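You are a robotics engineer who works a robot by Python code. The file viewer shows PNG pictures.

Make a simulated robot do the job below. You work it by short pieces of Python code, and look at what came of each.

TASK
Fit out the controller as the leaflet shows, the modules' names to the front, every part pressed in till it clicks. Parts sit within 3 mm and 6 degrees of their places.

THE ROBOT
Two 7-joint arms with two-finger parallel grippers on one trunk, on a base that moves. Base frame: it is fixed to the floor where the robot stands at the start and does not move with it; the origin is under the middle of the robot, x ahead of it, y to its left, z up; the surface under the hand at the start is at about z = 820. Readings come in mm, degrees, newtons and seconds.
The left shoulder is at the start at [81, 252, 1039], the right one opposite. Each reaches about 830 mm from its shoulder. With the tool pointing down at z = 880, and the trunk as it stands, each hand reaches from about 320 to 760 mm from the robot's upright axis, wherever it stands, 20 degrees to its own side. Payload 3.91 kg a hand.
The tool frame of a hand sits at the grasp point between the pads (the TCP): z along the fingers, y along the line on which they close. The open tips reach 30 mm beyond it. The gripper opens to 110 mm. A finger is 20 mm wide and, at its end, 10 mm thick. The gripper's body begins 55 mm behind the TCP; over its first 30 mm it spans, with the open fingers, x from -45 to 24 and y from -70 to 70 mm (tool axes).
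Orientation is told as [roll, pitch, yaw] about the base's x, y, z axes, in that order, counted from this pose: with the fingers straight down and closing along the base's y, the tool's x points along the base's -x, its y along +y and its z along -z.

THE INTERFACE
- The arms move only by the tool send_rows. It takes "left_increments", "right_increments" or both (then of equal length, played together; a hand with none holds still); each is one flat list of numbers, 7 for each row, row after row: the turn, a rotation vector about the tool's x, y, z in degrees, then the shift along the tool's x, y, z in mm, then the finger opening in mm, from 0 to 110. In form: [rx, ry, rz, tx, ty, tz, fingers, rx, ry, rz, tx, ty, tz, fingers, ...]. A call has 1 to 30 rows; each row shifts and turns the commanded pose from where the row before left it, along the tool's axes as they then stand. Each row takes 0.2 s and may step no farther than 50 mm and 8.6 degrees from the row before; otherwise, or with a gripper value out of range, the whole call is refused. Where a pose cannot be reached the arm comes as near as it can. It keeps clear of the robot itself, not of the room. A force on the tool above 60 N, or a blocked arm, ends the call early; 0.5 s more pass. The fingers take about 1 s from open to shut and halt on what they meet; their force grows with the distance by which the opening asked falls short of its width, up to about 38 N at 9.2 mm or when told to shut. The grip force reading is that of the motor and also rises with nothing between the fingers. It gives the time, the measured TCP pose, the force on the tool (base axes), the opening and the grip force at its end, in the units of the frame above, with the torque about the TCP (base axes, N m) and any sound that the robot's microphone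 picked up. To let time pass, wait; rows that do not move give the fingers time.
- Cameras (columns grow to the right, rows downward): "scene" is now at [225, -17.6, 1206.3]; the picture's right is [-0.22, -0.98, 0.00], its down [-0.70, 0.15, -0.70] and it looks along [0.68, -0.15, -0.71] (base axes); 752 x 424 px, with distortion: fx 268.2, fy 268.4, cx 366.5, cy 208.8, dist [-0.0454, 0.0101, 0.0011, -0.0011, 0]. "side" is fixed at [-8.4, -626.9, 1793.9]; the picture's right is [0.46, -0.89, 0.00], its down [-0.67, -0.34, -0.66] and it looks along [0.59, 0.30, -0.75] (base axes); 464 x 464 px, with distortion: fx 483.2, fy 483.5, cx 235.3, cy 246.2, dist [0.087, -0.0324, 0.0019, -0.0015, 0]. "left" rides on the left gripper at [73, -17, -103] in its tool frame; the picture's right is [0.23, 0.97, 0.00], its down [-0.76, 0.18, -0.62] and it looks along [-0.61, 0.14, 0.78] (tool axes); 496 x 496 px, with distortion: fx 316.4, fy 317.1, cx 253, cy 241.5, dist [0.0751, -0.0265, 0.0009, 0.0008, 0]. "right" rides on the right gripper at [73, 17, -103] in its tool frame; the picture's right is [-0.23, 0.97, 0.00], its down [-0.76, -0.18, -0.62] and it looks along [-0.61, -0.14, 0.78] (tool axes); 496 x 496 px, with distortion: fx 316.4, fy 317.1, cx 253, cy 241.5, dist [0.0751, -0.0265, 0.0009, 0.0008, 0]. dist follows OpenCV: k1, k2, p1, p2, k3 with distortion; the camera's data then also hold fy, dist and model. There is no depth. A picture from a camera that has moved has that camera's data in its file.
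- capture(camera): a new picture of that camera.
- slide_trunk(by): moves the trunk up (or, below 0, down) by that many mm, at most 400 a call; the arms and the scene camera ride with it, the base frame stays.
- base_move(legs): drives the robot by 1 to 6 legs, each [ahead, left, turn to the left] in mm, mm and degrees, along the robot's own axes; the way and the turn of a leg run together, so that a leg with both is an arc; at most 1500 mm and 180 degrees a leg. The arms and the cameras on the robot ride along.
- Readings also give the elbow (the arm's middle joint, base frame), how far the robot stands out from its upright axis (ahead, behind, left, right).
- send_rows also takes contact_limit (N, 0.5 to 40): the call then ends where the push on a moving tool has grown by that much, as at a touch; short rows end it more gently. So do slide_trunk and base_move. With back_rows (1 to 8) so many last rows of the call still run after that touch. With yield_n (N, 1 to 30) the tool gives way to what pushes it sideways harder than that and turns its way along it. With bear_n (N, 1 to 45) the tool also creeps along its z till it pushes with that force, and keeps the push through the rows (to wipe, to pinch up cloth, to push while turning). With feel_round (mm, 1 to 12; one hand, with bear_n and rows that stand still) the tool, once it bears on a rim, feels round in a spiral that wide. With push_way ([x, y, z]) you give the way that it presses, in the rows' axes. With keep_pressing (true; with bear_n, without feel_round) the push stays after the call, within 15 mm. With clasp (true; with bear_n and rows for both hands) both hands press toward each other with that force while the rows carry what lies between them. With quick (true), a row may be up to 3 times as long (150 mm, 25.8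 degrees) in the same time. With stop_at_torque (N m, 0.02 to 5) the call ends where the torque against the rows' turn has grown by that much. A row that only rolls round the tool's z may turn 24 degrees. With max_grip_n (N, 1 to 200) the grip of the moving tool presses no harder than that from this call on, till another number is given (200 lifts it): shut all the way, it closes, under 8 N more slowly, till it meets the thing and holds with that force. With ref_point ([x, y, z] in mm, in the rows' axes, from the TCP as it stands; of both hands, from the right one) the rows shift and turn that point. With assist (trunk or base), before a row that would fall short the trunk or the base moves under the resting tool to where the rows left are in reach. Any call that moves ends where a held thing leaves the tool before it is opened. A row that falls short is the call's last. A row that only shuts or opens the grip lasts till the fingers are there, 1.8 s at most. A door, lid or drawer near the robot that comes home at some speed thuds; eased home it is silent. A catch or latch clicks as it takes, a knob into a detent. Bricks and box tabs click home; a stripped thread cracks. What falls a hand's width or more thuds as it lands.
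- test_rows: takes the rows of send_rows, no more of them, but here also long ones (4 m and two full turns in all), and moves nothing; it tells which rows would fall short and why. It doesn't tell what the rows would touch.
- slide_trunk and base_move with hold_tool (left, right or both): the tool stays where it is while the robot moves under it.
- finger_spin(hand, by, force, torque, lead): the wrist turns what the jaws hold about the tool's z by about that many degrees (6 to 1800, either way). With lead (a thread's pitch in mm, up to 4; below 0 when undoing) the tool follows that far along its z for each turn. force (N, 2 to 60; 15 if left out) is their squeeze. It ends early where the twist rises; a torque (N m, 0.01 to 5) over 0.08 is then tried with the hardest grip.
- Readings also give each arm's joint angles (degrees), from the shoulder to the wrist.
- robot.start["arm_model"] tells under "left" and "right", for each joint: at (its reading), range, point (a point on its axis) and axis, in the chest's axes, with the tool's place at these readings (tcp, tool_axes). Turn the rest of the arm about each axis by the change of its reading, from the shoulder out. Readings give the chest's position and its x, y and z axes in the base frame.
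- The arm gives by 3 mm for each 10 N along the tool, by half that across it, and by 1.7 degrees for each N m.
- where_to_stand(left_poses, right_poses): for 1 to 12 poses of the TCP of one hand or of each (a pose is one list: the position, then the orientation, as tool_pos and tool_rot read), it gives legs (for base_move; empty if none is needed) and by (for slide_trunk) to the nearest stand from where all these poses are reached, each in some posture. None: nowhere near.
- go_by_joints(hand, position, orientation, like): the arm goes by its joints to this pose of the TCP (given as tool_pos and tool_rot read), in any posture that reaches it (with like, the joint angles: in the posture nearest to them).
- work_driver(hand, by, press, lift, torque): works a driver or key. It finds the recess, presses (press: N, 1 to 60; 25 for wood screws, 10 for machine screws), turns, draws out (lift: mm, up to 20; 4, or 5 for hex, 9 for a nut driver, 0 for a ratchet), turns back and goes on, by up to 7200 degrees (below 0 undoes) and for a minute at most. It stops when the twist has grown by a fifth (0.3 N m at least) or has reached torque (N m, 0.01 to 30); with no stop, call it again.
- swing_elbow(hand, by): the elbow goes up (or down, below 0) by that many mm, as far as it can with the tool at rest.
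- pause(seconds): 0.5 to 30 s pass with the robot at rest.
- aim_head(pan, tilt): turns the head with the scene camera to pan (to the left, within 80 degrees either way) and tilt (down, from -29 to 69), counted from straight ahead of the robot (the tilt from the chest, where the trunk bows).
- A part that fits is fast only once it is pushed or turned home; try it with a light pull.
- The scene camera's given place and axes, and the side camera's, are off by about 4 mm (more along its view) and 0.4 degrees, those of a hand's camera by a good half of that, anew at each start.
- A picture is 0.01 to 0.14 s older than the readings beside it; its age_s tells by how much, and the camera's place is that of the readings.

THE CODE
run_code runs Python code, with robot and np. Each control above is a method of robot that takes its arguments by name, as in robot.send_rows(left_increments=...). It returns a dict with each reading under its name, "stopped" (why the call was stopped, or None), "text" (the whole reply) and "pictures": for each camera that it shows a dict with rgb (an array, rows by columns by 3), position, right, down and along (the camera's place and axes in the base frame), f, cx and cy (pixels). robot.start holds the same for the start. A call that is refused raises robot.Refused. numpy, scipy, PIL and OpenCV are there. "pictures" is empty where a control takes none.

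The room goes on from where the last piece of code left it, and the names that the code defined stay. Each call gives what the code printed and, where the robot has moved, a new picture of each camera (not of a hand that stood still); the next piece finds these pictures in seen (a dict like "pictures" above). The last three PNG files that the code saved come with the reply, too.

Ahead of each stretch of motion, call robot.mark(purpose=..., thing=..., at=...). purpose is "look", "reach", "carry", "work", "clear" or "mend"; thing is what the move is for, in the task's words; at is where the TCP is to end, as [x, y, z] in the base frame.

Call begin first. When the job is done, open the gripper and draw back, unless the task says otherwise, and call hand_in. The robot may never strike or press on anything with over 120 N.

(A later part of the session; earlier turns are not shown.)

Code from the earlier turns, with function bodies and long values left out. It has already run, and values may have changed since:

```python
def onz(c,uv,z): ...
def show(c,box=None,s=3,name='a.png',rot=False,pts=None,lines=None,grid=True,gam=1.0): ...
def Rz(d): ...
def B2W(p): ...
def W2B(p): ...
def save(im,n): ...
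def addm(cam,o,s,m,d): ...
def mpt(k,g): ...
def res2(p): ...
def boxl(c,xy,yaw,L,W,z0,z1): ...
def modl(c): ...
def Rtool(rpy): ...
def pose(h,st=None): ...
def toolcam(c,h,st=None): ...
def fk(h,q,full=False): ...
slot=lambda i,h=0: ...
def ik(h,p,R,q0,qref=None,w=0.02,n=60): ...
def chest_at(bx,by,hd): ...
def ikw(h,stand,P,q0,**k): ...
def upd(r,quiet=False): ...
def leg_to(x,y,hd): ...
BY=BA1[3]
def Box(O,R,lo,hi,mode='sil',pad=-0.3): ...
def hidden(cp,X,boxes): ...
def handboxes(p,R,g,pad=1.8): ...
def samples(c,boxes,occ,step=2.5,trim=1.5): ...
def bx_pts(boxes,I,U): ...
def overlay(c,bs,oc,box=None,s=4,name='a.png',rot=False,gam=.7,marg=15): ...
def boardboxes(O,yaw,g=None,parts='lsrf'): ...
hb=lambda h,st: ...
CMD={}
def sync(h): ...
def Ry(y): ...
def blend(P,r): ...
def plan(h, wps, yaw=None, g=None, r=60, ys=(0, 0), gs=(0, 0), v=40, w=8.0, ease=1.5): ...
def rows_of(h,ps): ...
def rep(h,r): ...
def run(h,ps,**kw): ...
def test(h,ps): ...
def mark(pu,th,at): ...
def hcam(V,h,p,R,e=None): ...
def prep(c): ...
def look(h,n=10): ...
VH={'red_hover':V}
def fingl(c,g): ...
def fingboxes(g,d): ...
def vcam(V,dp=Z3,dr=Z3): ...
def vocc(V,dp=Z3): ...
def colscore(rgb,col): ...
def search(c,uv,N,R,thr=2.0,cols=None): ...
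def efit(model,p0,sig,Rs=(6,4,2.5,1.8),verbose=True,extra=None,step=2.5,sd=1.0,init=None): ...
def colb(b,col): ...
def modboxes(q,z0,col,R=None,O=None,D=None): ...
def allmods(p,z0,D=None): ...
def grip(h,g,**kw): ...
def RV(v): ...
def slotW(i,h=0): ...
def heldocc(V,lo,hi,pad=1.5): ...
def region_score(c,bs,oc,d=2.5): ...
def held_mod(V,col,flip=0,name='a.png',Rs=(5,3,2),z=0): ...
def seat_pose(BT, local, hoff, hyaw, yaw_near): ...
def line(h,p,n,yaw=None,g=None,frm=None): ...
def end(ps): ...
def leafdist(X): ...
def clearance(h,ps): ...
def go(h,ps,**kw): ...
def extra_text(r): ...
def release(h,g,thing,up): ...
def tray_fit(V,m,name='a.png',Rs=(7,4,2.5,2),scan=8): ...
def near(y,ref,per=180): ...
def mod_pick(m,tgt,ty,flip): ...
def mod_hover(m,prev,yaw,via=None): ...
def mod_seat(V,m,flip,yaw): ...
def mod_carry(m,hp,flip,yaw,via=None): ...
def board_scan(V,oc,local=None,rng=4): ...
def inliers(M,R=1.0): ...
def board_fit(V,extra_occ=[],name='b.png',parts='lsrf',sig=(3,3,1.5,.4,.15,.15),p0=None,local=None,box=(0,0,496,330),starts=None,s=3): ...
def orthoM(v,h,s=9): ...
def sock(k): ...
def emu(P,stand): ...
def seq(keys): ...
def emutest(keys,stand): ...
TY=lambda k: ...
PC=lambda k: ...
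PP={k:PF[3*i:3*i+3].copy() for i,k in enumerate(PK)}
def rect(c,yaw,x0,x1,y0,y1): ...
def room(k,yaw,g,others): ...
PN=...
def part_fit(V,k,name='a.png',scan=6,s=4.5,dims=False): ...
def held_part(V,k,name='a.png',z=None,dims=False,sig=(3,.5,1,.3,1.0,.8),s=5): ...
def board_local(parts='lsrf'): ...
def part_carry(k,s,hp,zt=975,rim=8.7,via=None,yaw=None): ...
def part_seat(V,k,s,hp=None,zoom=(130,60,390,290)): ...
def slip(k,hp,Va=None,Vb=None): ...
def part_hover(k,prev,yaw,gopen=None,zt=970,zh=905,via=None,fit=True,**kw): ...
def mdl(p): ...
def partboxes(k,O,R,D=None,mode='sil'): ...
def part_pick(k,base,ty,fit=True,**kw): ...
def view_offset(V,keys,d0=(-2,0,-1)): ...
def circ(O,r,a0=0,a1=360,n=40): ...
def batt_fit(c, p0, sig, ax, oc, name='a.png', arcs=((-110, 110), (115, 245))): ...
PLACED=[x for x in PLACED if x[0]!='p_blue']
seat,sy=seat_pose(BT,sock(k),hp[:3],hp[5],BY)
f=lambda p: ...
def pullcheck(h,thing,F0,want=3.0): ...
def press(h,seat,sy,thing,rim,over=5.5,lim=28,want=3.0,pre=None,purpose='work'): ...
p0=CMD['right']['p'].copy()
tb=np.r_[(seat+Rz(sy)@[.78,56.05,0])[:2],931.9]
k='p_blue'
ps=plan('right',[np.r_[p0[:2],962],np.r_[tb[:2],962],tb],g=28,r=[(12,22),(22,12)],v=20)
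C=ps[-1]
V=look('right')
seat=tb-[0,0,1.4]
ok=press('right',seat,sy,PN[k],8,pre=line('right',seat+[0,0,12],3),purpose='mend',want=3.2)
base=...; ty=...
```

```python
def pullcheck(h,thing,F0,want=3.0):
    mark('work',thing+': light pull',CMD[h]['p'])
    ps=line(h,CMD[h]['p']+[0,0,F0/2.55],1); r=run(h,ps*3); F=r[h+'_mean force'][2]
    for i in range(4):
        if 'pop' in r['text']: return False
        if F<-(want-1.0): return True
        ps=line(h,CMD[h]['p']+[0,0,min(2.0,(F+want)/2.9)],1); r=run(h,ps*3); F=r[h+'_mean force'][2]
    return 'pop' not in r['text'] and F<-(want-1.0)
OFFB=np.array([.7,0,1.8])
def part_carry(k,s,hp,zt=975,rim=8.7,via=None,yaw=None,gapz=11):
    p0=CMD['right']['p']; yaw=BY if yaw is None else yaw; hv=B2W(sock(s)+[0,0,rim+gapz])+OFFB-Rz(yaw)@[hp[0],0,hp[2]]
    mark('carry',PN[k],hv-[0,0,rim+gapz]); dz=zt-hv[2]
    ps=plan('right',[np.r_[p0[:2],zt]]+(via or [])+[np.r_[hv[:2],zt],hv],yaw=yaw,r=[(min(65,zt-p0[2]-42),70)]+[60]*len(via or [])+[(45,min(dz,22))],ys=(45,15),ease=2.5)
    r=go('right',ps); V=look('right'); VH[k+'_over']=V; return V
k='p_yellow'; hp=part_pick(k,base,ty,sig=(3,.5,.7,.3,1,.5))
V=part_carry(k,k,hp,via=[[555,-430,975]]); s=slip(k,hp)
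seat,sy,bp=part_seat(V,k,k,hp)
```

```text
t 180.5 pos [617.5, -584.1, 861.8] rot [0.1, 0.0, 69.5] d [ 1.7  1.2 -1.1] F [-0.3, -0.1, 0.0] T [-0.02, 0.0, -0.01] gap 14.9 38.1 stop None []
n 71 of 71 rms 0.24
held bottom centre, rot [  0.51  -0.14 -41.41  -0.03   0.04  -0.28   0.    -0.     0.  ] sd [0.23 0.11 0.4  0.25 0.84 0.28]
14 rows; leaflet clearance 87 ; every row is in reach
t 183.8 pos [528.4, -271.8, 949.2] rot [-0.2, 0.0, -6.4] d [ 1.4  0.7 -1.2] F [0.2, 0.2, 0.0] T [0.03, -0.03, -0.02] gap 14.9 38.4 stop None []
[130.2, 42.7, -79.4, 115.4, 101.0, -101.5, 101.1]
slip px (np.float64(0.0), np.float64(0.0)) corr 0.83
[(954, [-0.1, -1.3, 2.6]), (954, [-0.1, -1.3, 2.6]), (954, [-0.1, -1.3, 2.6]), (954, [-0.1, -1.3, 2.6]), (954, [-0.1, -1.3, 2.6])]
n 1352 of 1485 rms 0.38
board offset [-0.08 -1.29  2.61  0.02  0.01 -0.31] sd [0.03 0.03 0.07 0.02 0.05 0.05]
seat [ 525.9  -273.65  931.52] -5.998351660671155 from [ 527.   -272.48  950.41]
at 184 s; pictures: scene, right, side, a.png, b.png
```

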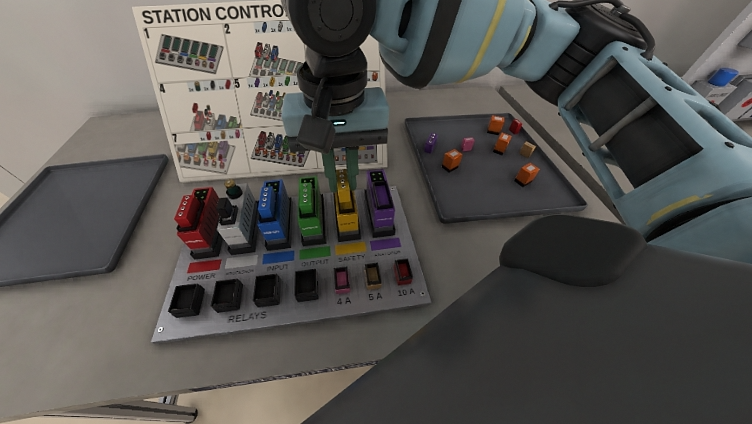

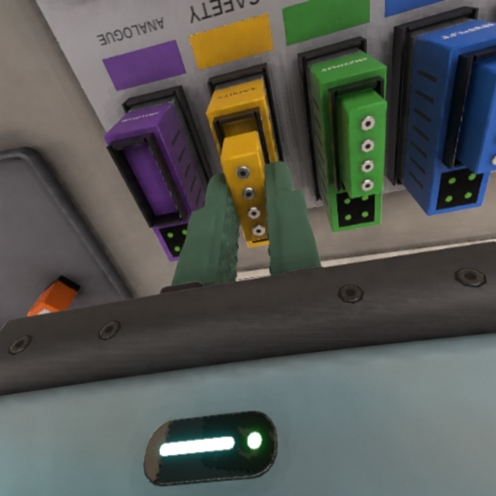

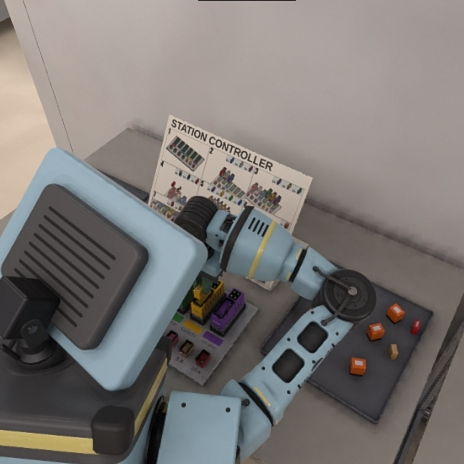

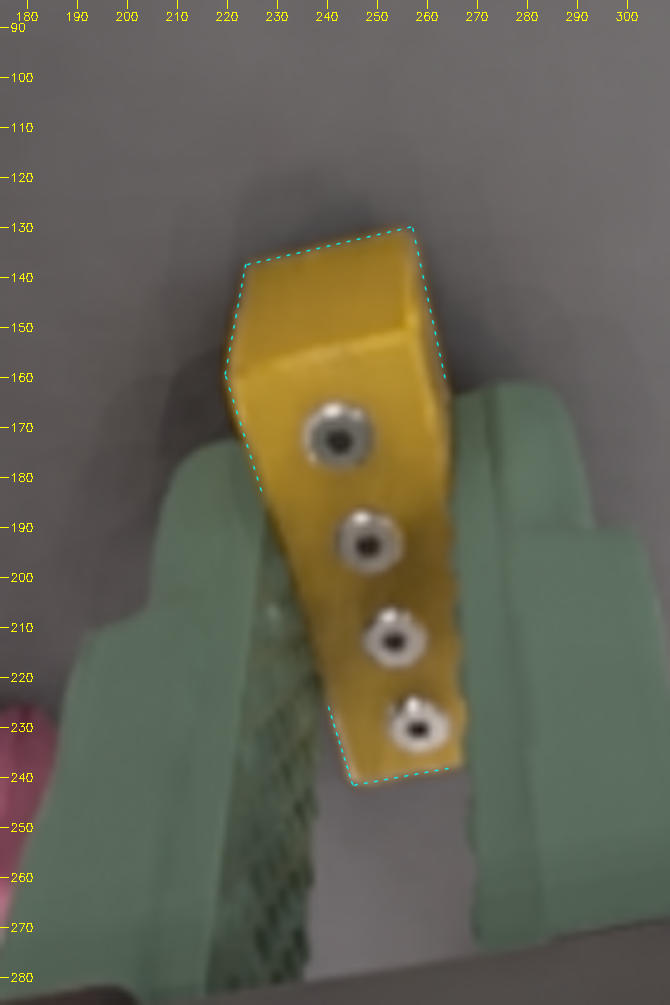

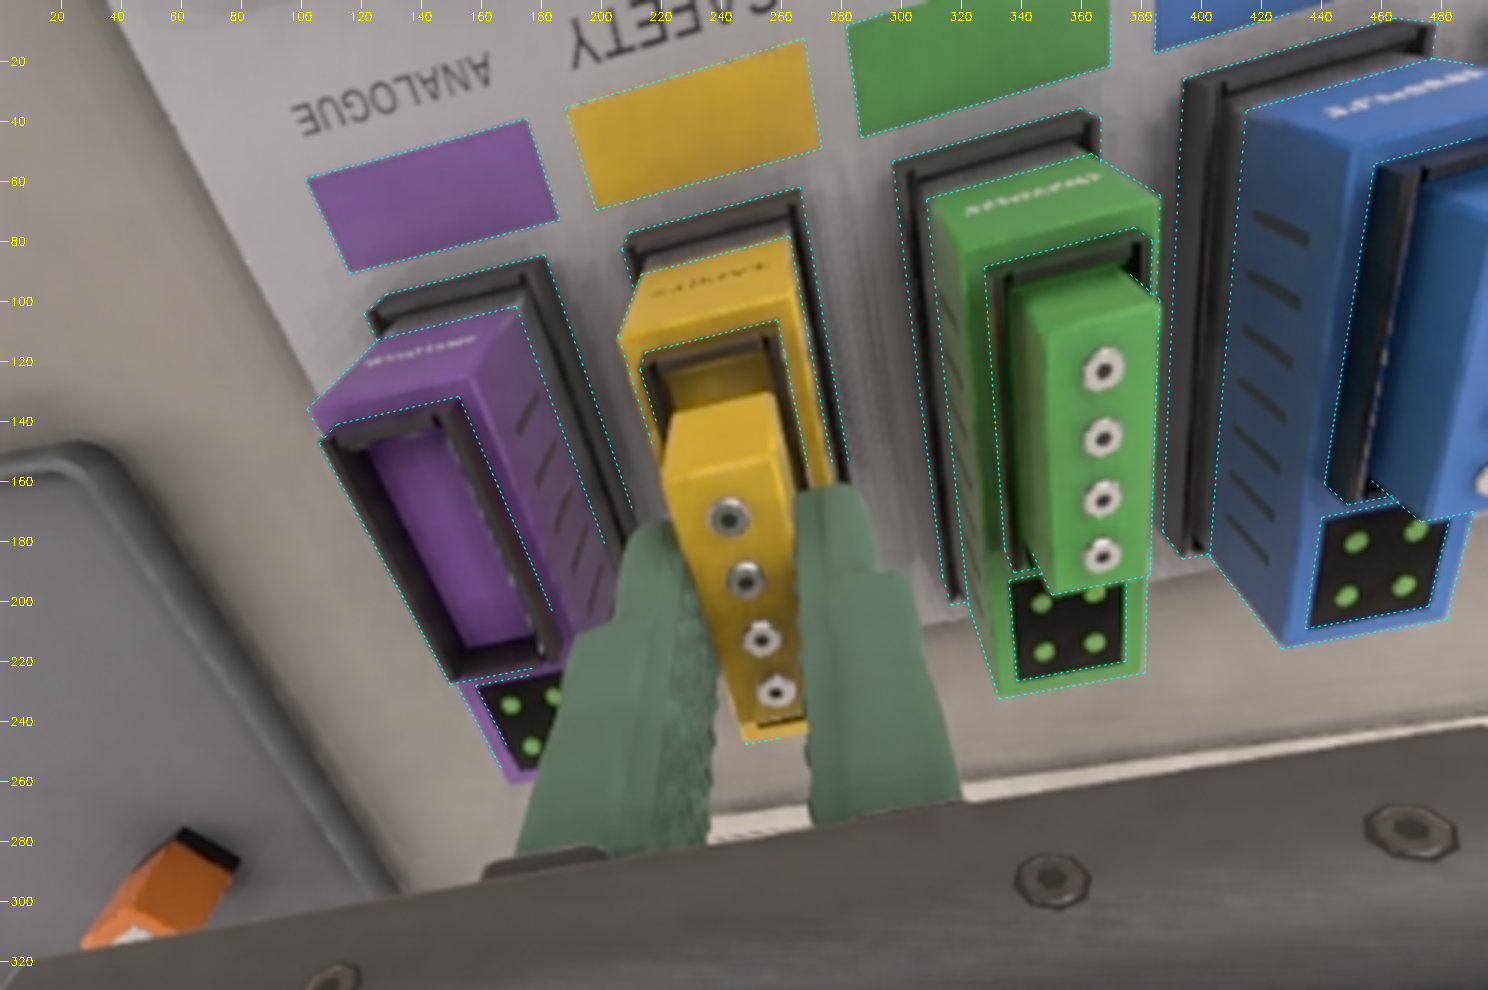

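```python
ok=press('right',seat+[.15,.1,-.5],sy-.2,PN[k],8.7); print(ok)
if ok:
    PLACED.append((k,k)); base,ty=part_hover('p_purple',k,PP['p_purple'][2],via=[[580,-450,968]],zt=968)
```

```text
t 185.5 pos [527.6, -271.6, 931.2] rot [0.2, -0.3, -6.3] d [1.5 1.9 5.7] F [2.5, -0.5, 11.2] T [0.05, -0.08, -0.04] gap 14.9 38.3 stop None ['left_mean force: [-0.37, -0.5, -0.19]', 'right_mean force: [3.21, 0.23, 11.35]', 'heard: snap']
t 186.2 pos [527.7, -271.5, 931.3] rot [0.1, -0.3, -6.3] d [1.6 2.  1.3] F [2.3, -0.6, 2.8] T [0.09, -0.15, 0.01] gap 14.9 38.4 stop None ['left_mean force: [0.36, 0.24, -0.31]', 'right_mean force: [2.17, -0.58, 2.61]']
t 186.9 pos [527.7, -271.4, 931.3] rot [0.1, -0.3, -6.3] d [ 1.6  2.1 -0.6] F [4.1, -0.5, -1.6] T [0.07, -0.17, 0.0] gap 14.9 37.4 stop None ['left_mean force: [-0.22, 0.34, -0.2]', 'right_mean force: [4.05, -0.97, -1.74]']
t 187.6 pos [527.7, -271.4, 931.3] rot [0.0, -0.3, -6.3] d [ 1.6  2.1 -1. ] F [3.7, -1.5, -1.5] T [0.12, -0.16, 0.02] gap 14.9 37.8 stop None ['left_mean force: [0.65, -0.19, -0.12]', 'right_mean force: [4.68, -0.87, -1.17]']
t 188.3 pos [527.7, -271.3, 931.3] rot [0.0, -0.2, -6.3] d [ 1.6  2.2 -1.7] F [2.7, -0.2, -3.7] T [0.02, -0.17, 0.05] gap 14.9 38.8 stop None ['left_mean force: [-0.03, -0.28, 0.25]', 'right_mean force: [2.44, -0.42, -4.09]']
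True
t 189.3 pos [527.7, -271.3, 931.3] rot [0.0, -0.2, -6.3] d [ 1.6  2.2 -1.7] F [0.7, 0.2, 0.2] T [0.0, -0.05, 0.0] gap 27.0 0.0 stop None ['left_mean force: [-0.32, -0.25, -0.1]', 'right_mean force: [-0.01, 0.07, -0.31]']
11 rows; leaflet clearance 30 ; every row is in reach
t 191.9 pos [698.3, -495.9, 905.1] rot [0.1, 0.0, -39.2] d [-0.4  1.5  0.1] F [-0.5, -0.1, 0.1] T [0.03, -0.03, 0.03] gap 30.6 0.1 stop None []
[124.0, 65.8, -80.6, 90.0, 90.2, -99.7, 83.9]
n 110 of 114 rms 0.27
p_purple offset [ 2.21 -0.65 -1.24 -0.61 -0.   -0.   -0.  ] sd [0.19 0.25 0.62 0.32]
[ 698.86 -498.69  820.76] -39.82795597986081
at 192 s; pictures: scene, right, side, a.png
```

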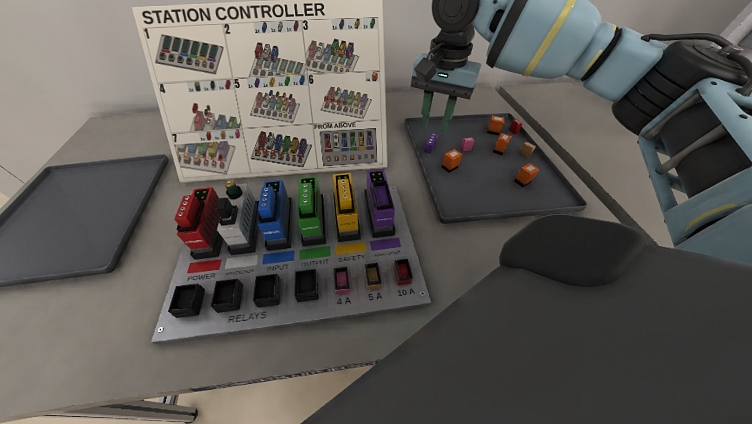

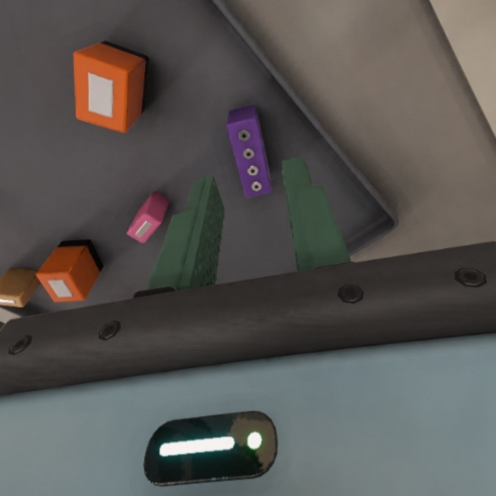

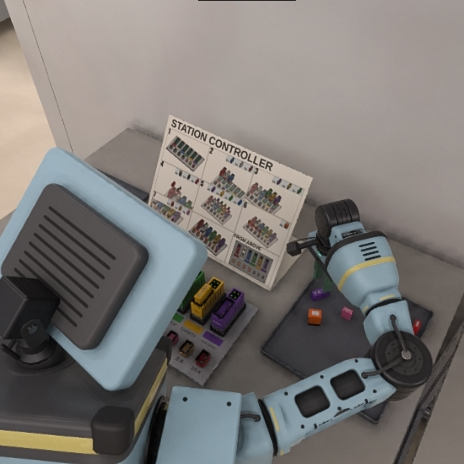

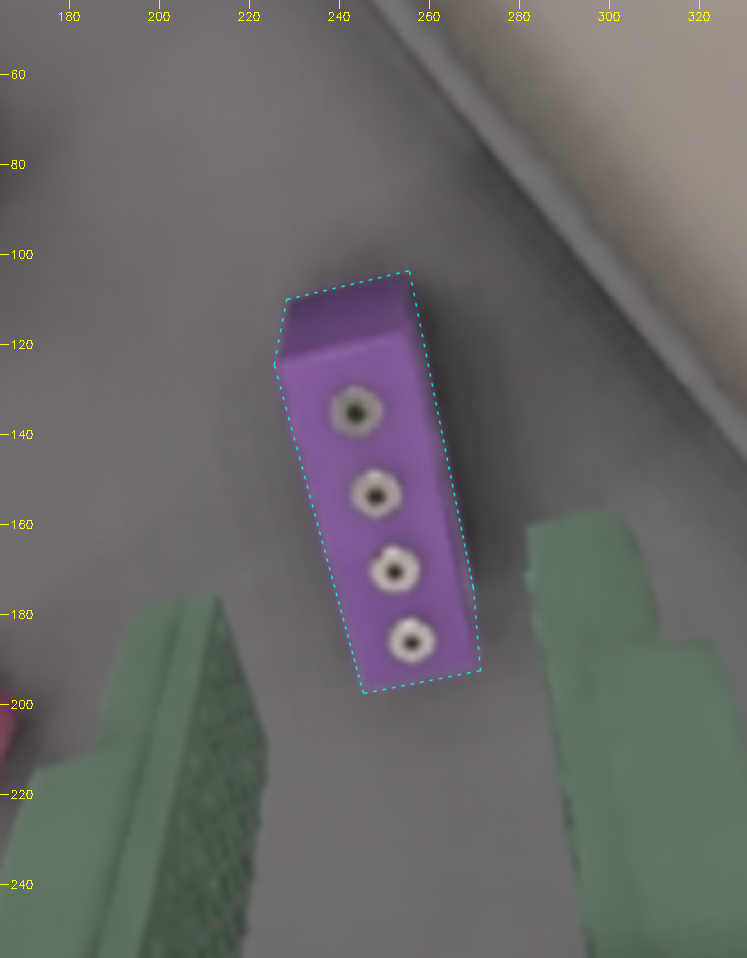

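```python
k='p_purple'; base[2]=821.5
c=vcam(VH[k+'_hover']); Q=(onz(c,[(252,47),(290,97),(325,137)],833)-base)@Rz(ty); print(Q)
yrim=np.polyval(np.polyfit(Q[:,0],Q[:,1],1),-10); print('rim at finger corner',yrim); assert yrim>29
hp=part_pick(k,base,ty,sig=(3,.5,.7,.3,1,.5))
V=part_carry(k,k,hp,zt=972,via=[[590,-455,972]]); s=slip(k,hp)
seat,sy,bp=part_seat(V,k,k,hp)
```

```text
[[-49.65  12.14  11.5 ]
 [-24.34  26.59  11.5 ]
 [  0.47  42.71  11.5 ]]
rim at finger corner 35.99361369985393
t 193.6 pos [698.9, -499.2, 862.8] rot [0.1, 0.0, -39.7] d [ 0.  -0.5 -0.2] F [1.2, 0.3, -0.7] T [0.01, 0.03, -0.01] gap 14.9 37.9 stop None []
n 71 of 72 rms 0.29
held bottom centre, rot [  0.73   0.12 -42.15  -0.04   0.55   0.27  -0.    -0.    -0.  ] sd [0.28 0.13 0.54 0.26 0.87 0.3 ]
12 rows; leaflet clearance 30 ; every row is in reach
t 196.4 pos [519.6, -327.0, 950.8] rot [-0.2, 0.4, -6.5] d [-1.   1.1 -0.3] F [0.4, 0.1, 0.1] T [-0.02, 0.01, -0.01] gap 14.9 38.1 stop None []
[128.4, 52.5, -76.2, 122.5, 102.5, -103.3, 98.8]
slip px (np.float64(0.0), np.float64(0.0)) corr 0.91
[(743, [3.1, -0.9, 2.1]), (743, [3.1, -0.9, 2.1]), (743, [3.1, -0.9, 2.1]), (743, [3.1, -0.9, 2.1]), (390, [0.0, -0.5, 1.9])]
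n 1041 of 1142 rms 0.35
board offset [ 3.09 -0.9   2.11  0.01 -0.13 -0.47] sd [0.05 0.05 0.12 0.03 0.05 0.06]
seat [ 522.52 -329.    931.75] -6.555581755652615 from [ 520.65 -328.12  951.15]
at 196 s; pictures: scene, right, side, a.png, b.png
```

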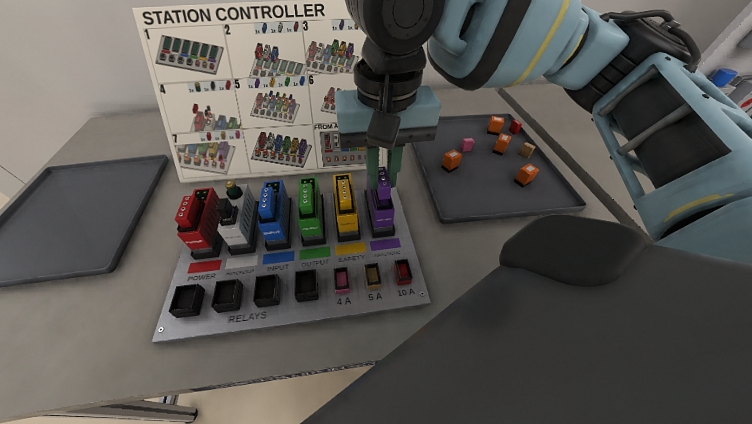

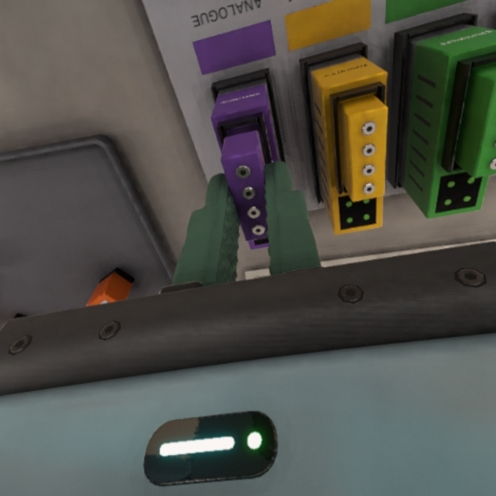

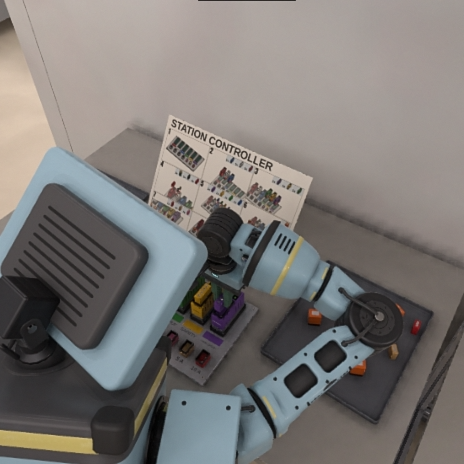

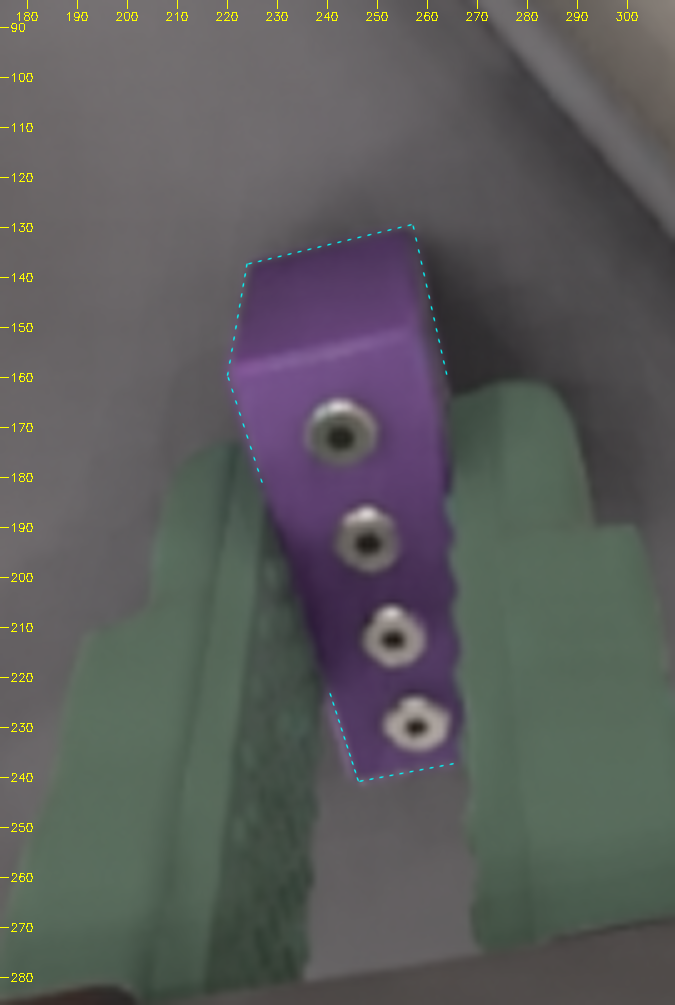

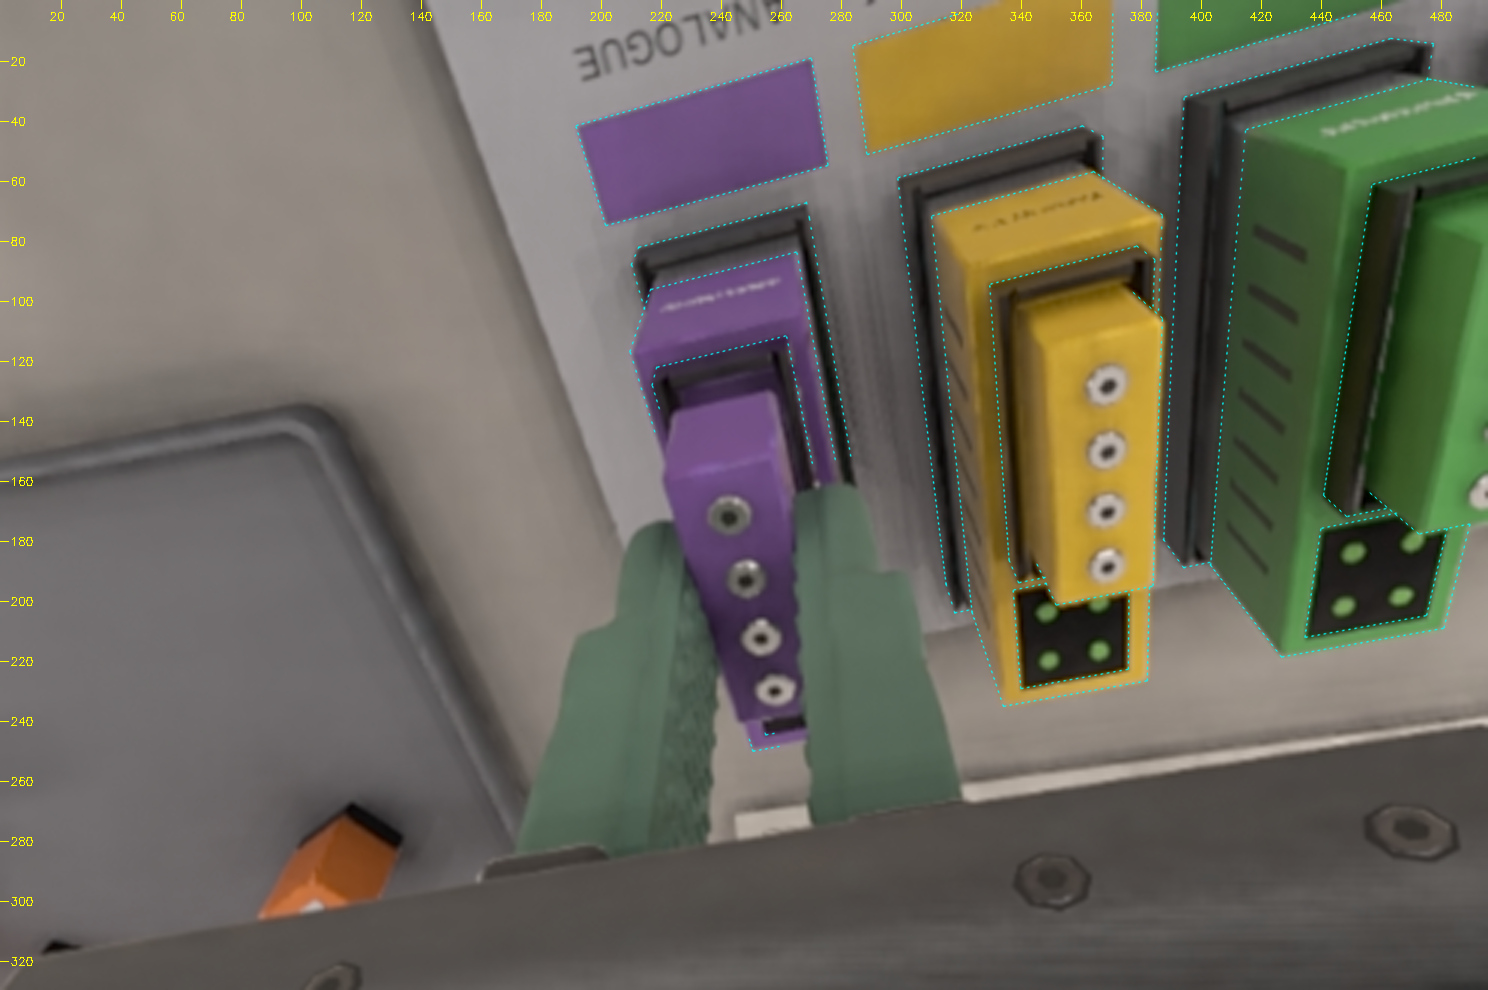

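```python
ok=press('right',seat+[-1.0,0,-.3],-6.35,PN[k],8.7); print(ok)
if ok:
    PLACED.append((k,k)); base,ty=part_hover('rC',k,PP['rC'][2],zt=965,zh=915)
```

```text
t 198.2 pos [522.5, -328.5, 931.5] rot [0.0, 0.0, -6.4] d [1.  0.5 5.5] F [1.0, -1.4, 12.2] T [-0.05, 0.1, 0.04] gap 14.9 37.6 stop None ['left_mean force: [-0.18, -0.19, 0.2]', 'right_mean force: [0.57, -1.02, 12.08]', 'heard: snap']
t 198.9 pos [522.5, -328.5, 931.5] rot [-0.1, 0.0, -6.4] d [1.  0.5 0.8] F [0.9, -0.5, 2.7] T [0.02, -0.01, -0.03] gap 14.9 37.7 stop None ['left_mean force: [0.31, 0.15, 0.02]', 'right_mean force: [0.74, -0.11, 2.37]']
t 199.6 pos [522.6, -328.5, 931.6] rot [-0.1, 0.1, -6.4] d [ 1.1  0.5 -0.9] F [-0.2, 0.2, -3.0] T [0.02, -0.01, 0.02] gap 14.9 37.8 stop None ['left_mean force: [-0.22, 0.02, -0.23]', 'right_mean force: [0.31, 0.3, -2.47]']
True
t 200.2 pos [522.5, -328.6, 931.6] rot [0.0, 0.1, -6.4] d [ 1.   0.4 -0.9] F [-0.3, -0.4, 0.4] T [-0.03, 0.01, 0.03] gap 26.7 0.0 stop None ['left_mean force: [-0.25, -0.15, 0.19]', 'right_mean force: [0.3, -0.09, -1.34]']
11 rows; leaflet clearance 78 ; every row is in reach
t 203.0 pos [624.7, -510.6, 913.7] rot [-0.2, 0.1, -69.8] d [-0.2 -0.5 -1.3] F [0.4, -0.4, 0.6] T [0.02, 0.01, -0.02] gap 37.0 0.0 stop None []
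[123.0, 76.3, -78.2, 108.0, 93.6, -100.9, 122.4]
n 102 of 102 rms 0.23
rC offset [ 2.14  0.34  0.81 -0.23 -0.    0.    0.  ] sd [0.08 0.26 0.57 0.46]
[ 625.05 -510.39  822.81] -70.0809893106352
at 203 s; pictures: scene, right, side, a.png
```

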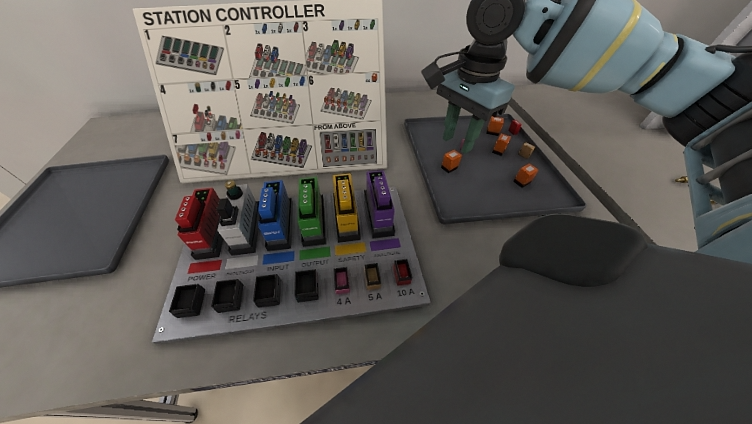

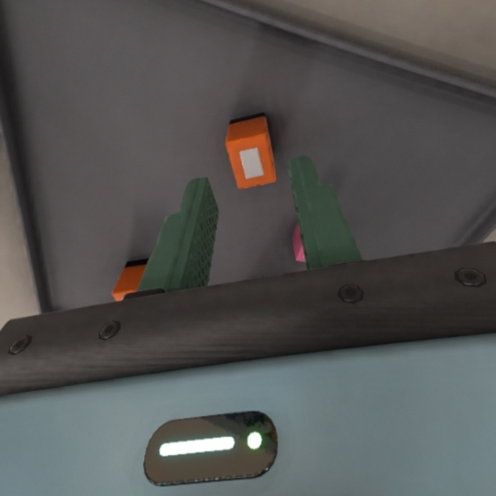

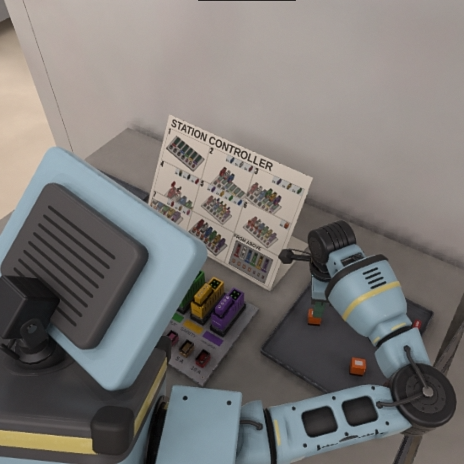

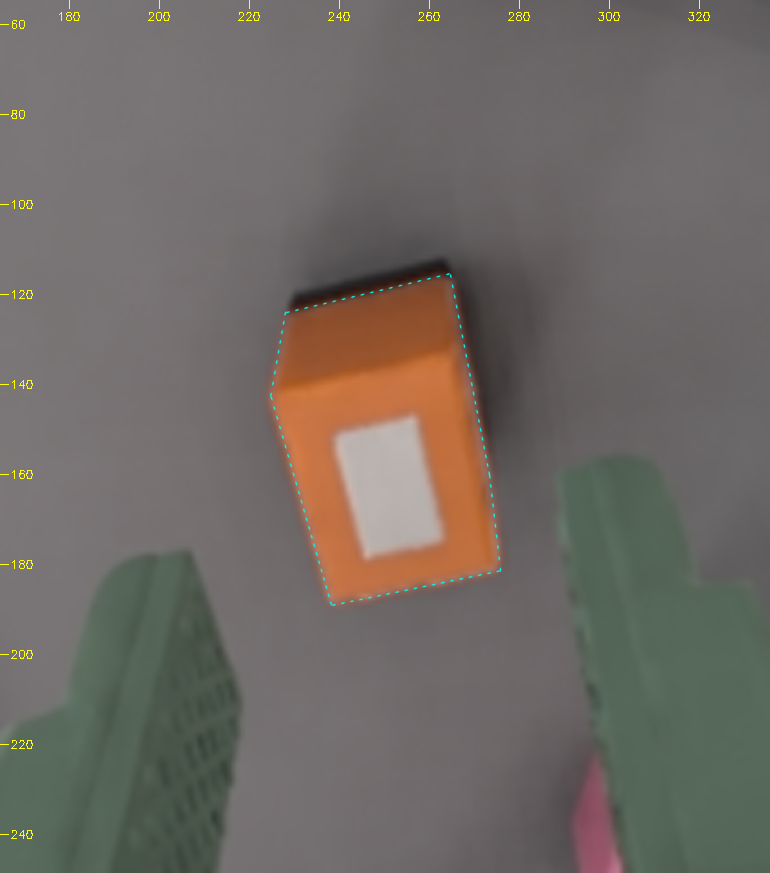

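```python
OFFB=np.array([1.1,0,1.8])
k='rC'; hp=part_pick(k,base-[0,0,.5],ty,sig=(3,.5,.7,.3,1,.5))
V=part_carry(k,'R0',hp,zt=978,rim=9); s=slip(k,hp)
hp2=held_part(V,k,sig=(3,.5,.7,.3,1,.5),name='c.png')
seat,sy,bp=part_seat(V,k,'R0',hp)
```

```text
t 204.6 pos [625.8, -509.6, 868.2] rot [-0.2, 0.2, -70.3] d [ 0.8  0.8 -1.1] F [0.3, 0.4, 0.0] T [0.01, 0.0, -0.03] gap 20.8 38.4 stop None []
n 67 of 67 rms 0.25
held bottom centre, rot [  0.61   0.04 -47.12   0.14  -0.36  -0.24  -0.     0.    -0.  ] sd [0.3  0.16 0.45 0.27 0.69 0.42]
19 rows; leaflet clearance 73 ; every row is in reach
t 208.9 pos [448.9, -32.7, 906.0] rot [0.1, 0.0, -6.5] d [ 0.4  0.7 -1.4] F [0.0, 0.7, -0.1] T [0.0, 0.02, -0.01] gap 20.8 38.5 stop None []
[130.1, 1.1, -87.4, 87.1, 96.3, -92.9, 113.3]
slip px (np.float64(0.0), np.float64(-0.5)) corr 0.69
n 66 of 66 rms 0.23
held bottom centre, rot [  0.65   0.11 -47.18   0.1   -0.3   -0.25  -0.     0.    -0.  ] sd [0.32 0.17 0.47 0.28 0.71 0.41]
[(462, [0.3, -1.3, 2.8]), (462, [0.3, -1.3, 2.8]), (462, [0.3, -1.3, 2.8]), (462, [0.3, -1.3, 2.8]), (462, [0.3, -1.3, 2.8])]
n 503 of 515 rms 0.22
board offset [ 0.26 -1.33  2.79  0.11 -0.03  0.21] sd [0.11 0.11 0.25 0.04 0.07 0.09]
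seat [447.74 -34.75 888.41] -5.948190295931847 from [448.53 -33.38 907.42]
at 209 s; pictures: scene, right, side, a.png, c.png, b.png
```

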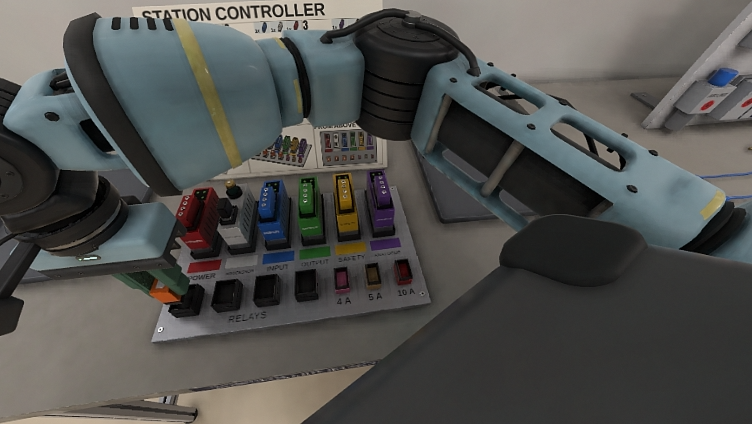

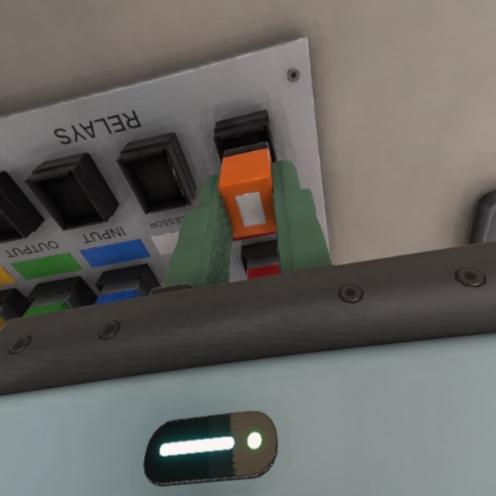

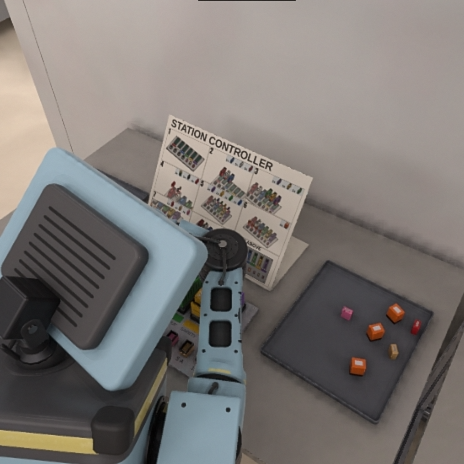

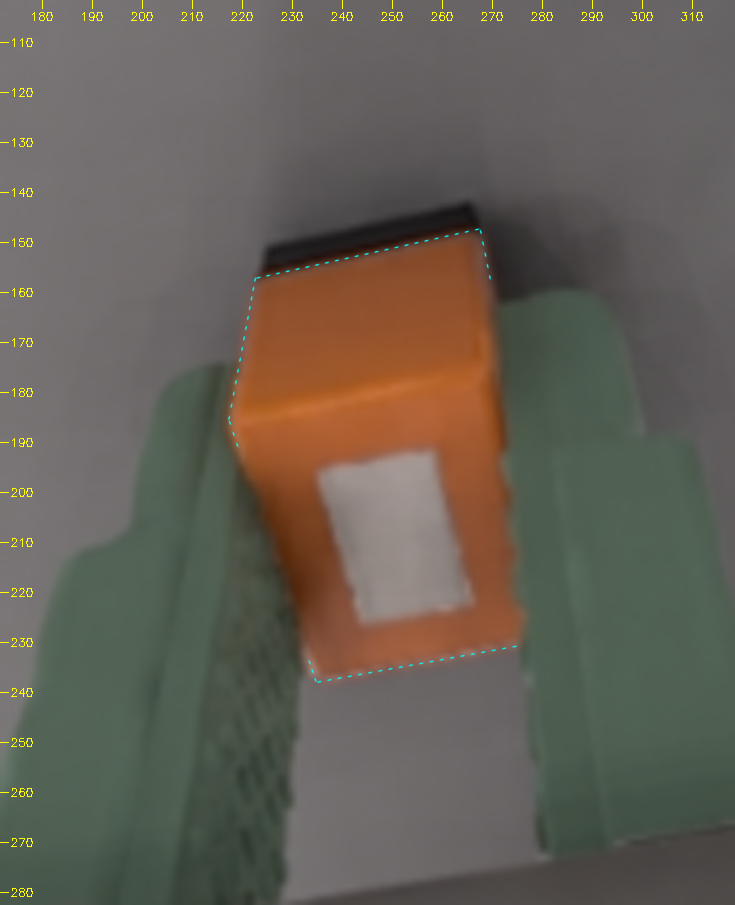

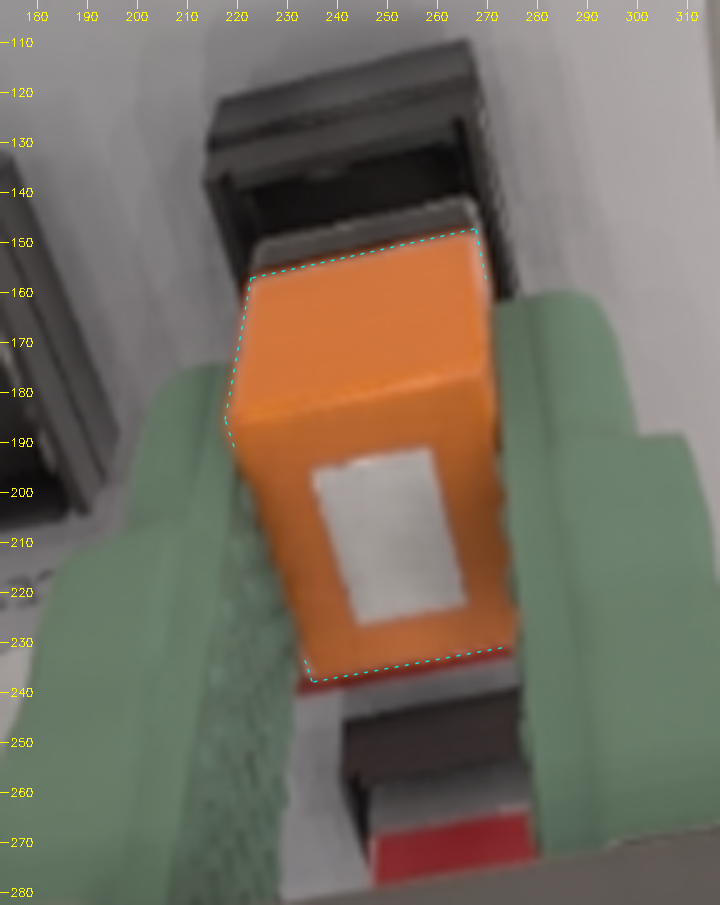

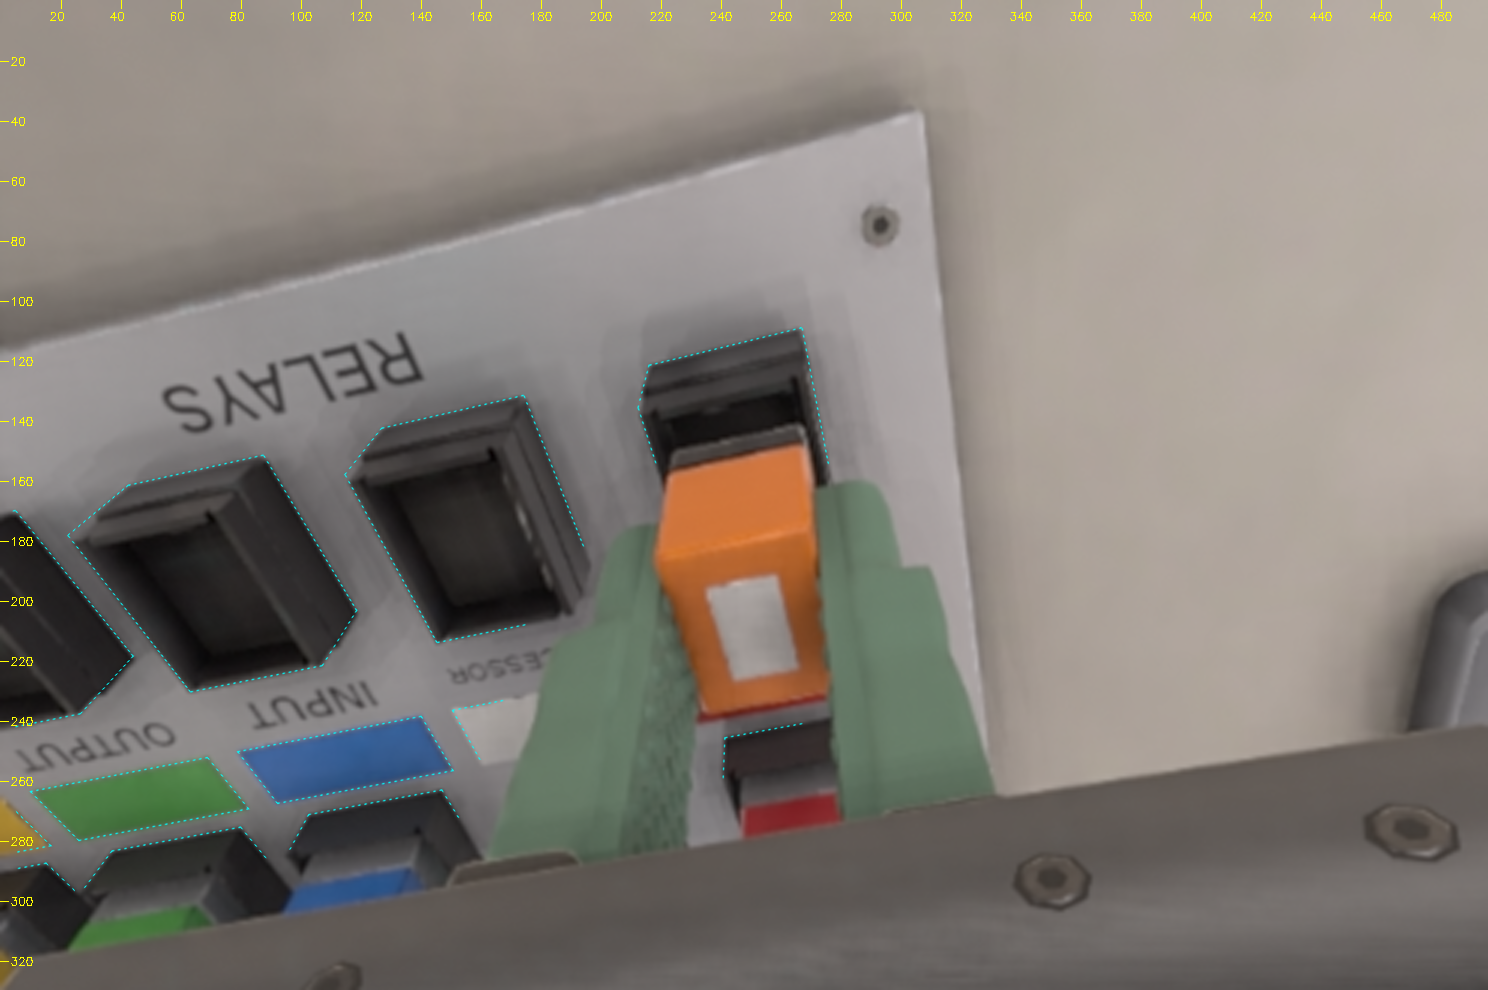

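```python
ok=press('right',seat+[.4,.45,-.5],sy-.2,PN[k],9); print(ok)
if ok:
    PLACED.append((k,'R0')); base,ty=part_hover('rD',k,PP['rD'][2],zt=965,zh=915)
```

```text
t 210.8 pos [448.3, -35.3, 889.6] rot [0.2, -0.2, -6.2] d [ 0.2 -1.   7.2] F [0.7, -1.2, 13.1] T [-0.1, 0.0, 0.03] gap 20.8 37.7 stop None ['left_mean force: [-0.11, -0.09, 0.39]', 'right_mean force: [0.82, -1.2, 13.29]', 'heard: snap']
t 211.5 pos [448.4, -35.2, 889.6] rot [0.1, -0.1, -6.2] d [ 0.3 -0.9  2. ] F [-0.3, -0.1, 3.0] T [-0.01, 0.06, 0.0] gap 20.8 37.3 stop None ['left_mean force: [-0.29, -0.09, -0.17]', 'right_mean force: [0.05, 0.48, 2.88]']
t 212.2 pos [448.4, -35.2, 889.6] rot [0.0, 0.1, -6.0] d [ 0.3 -0.9 -0. ] F [-0.5, -0.2, -2.1] T [-0.01, 0.03, -0.04] gap 20.8 37.2 stop None ['left_mean force: [-0.27, -0.22, 0.03]', 'right_mean force: [0.36, 0.29, -0.85]']
t 212.9 pos [448.4, -35.0, 889.7] rot [-0.1, 0.1, -6.0] d [ 0.3 -0.7 -0.7] F [-1.1, -2.4, -2.3] T [-0.1, 0.04, 0.0] gap 20.8 38.5 stop None ['left_mean force: [0.04, -0.05, -0.02]', 'right_mean force: [-0.16, -2.6, -2.64]']
True
t 213.6 pos [448.4, -33.4, 889.8] rot [-0.1, 0.1, -6.0] d [ 0.3  0.9 -0.6] F [0.0, 0.5, 0.0] T [0.0, -0.02, 0.02] gap 32.8 0.0 stop None ['left_mean force: [0.06, 0.04, 0.05]', 'right_mean force: [-0.33, -1.1, -1.0]']
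19 rows; leaflet clearance 129 ; every row is in reach
t 217.8 pos [547.3, -633.7, 914.8] rot [0.2, 0.0, -72.8] d [-1.9  1.  -0.2] F [0.7, 0.0, -0.7] T [-0.03, -0.02, 0.0] gap 35.8 0.1 stop None []
[131.4, 100.5, -83.8, 117.6, 95.2, -102.6, 110.9]
n 100 of 100 rms 0.17
rD offset [ 2.82 -0.88 -0.59 -0.08 -0.    0.   -0.  ] sd [0.08 0.26 0.58 0.46]
[ 549.98 -636.15  821.41] -72.89431335645006
at 218 s; pictures: scene, right, side, a.png
```

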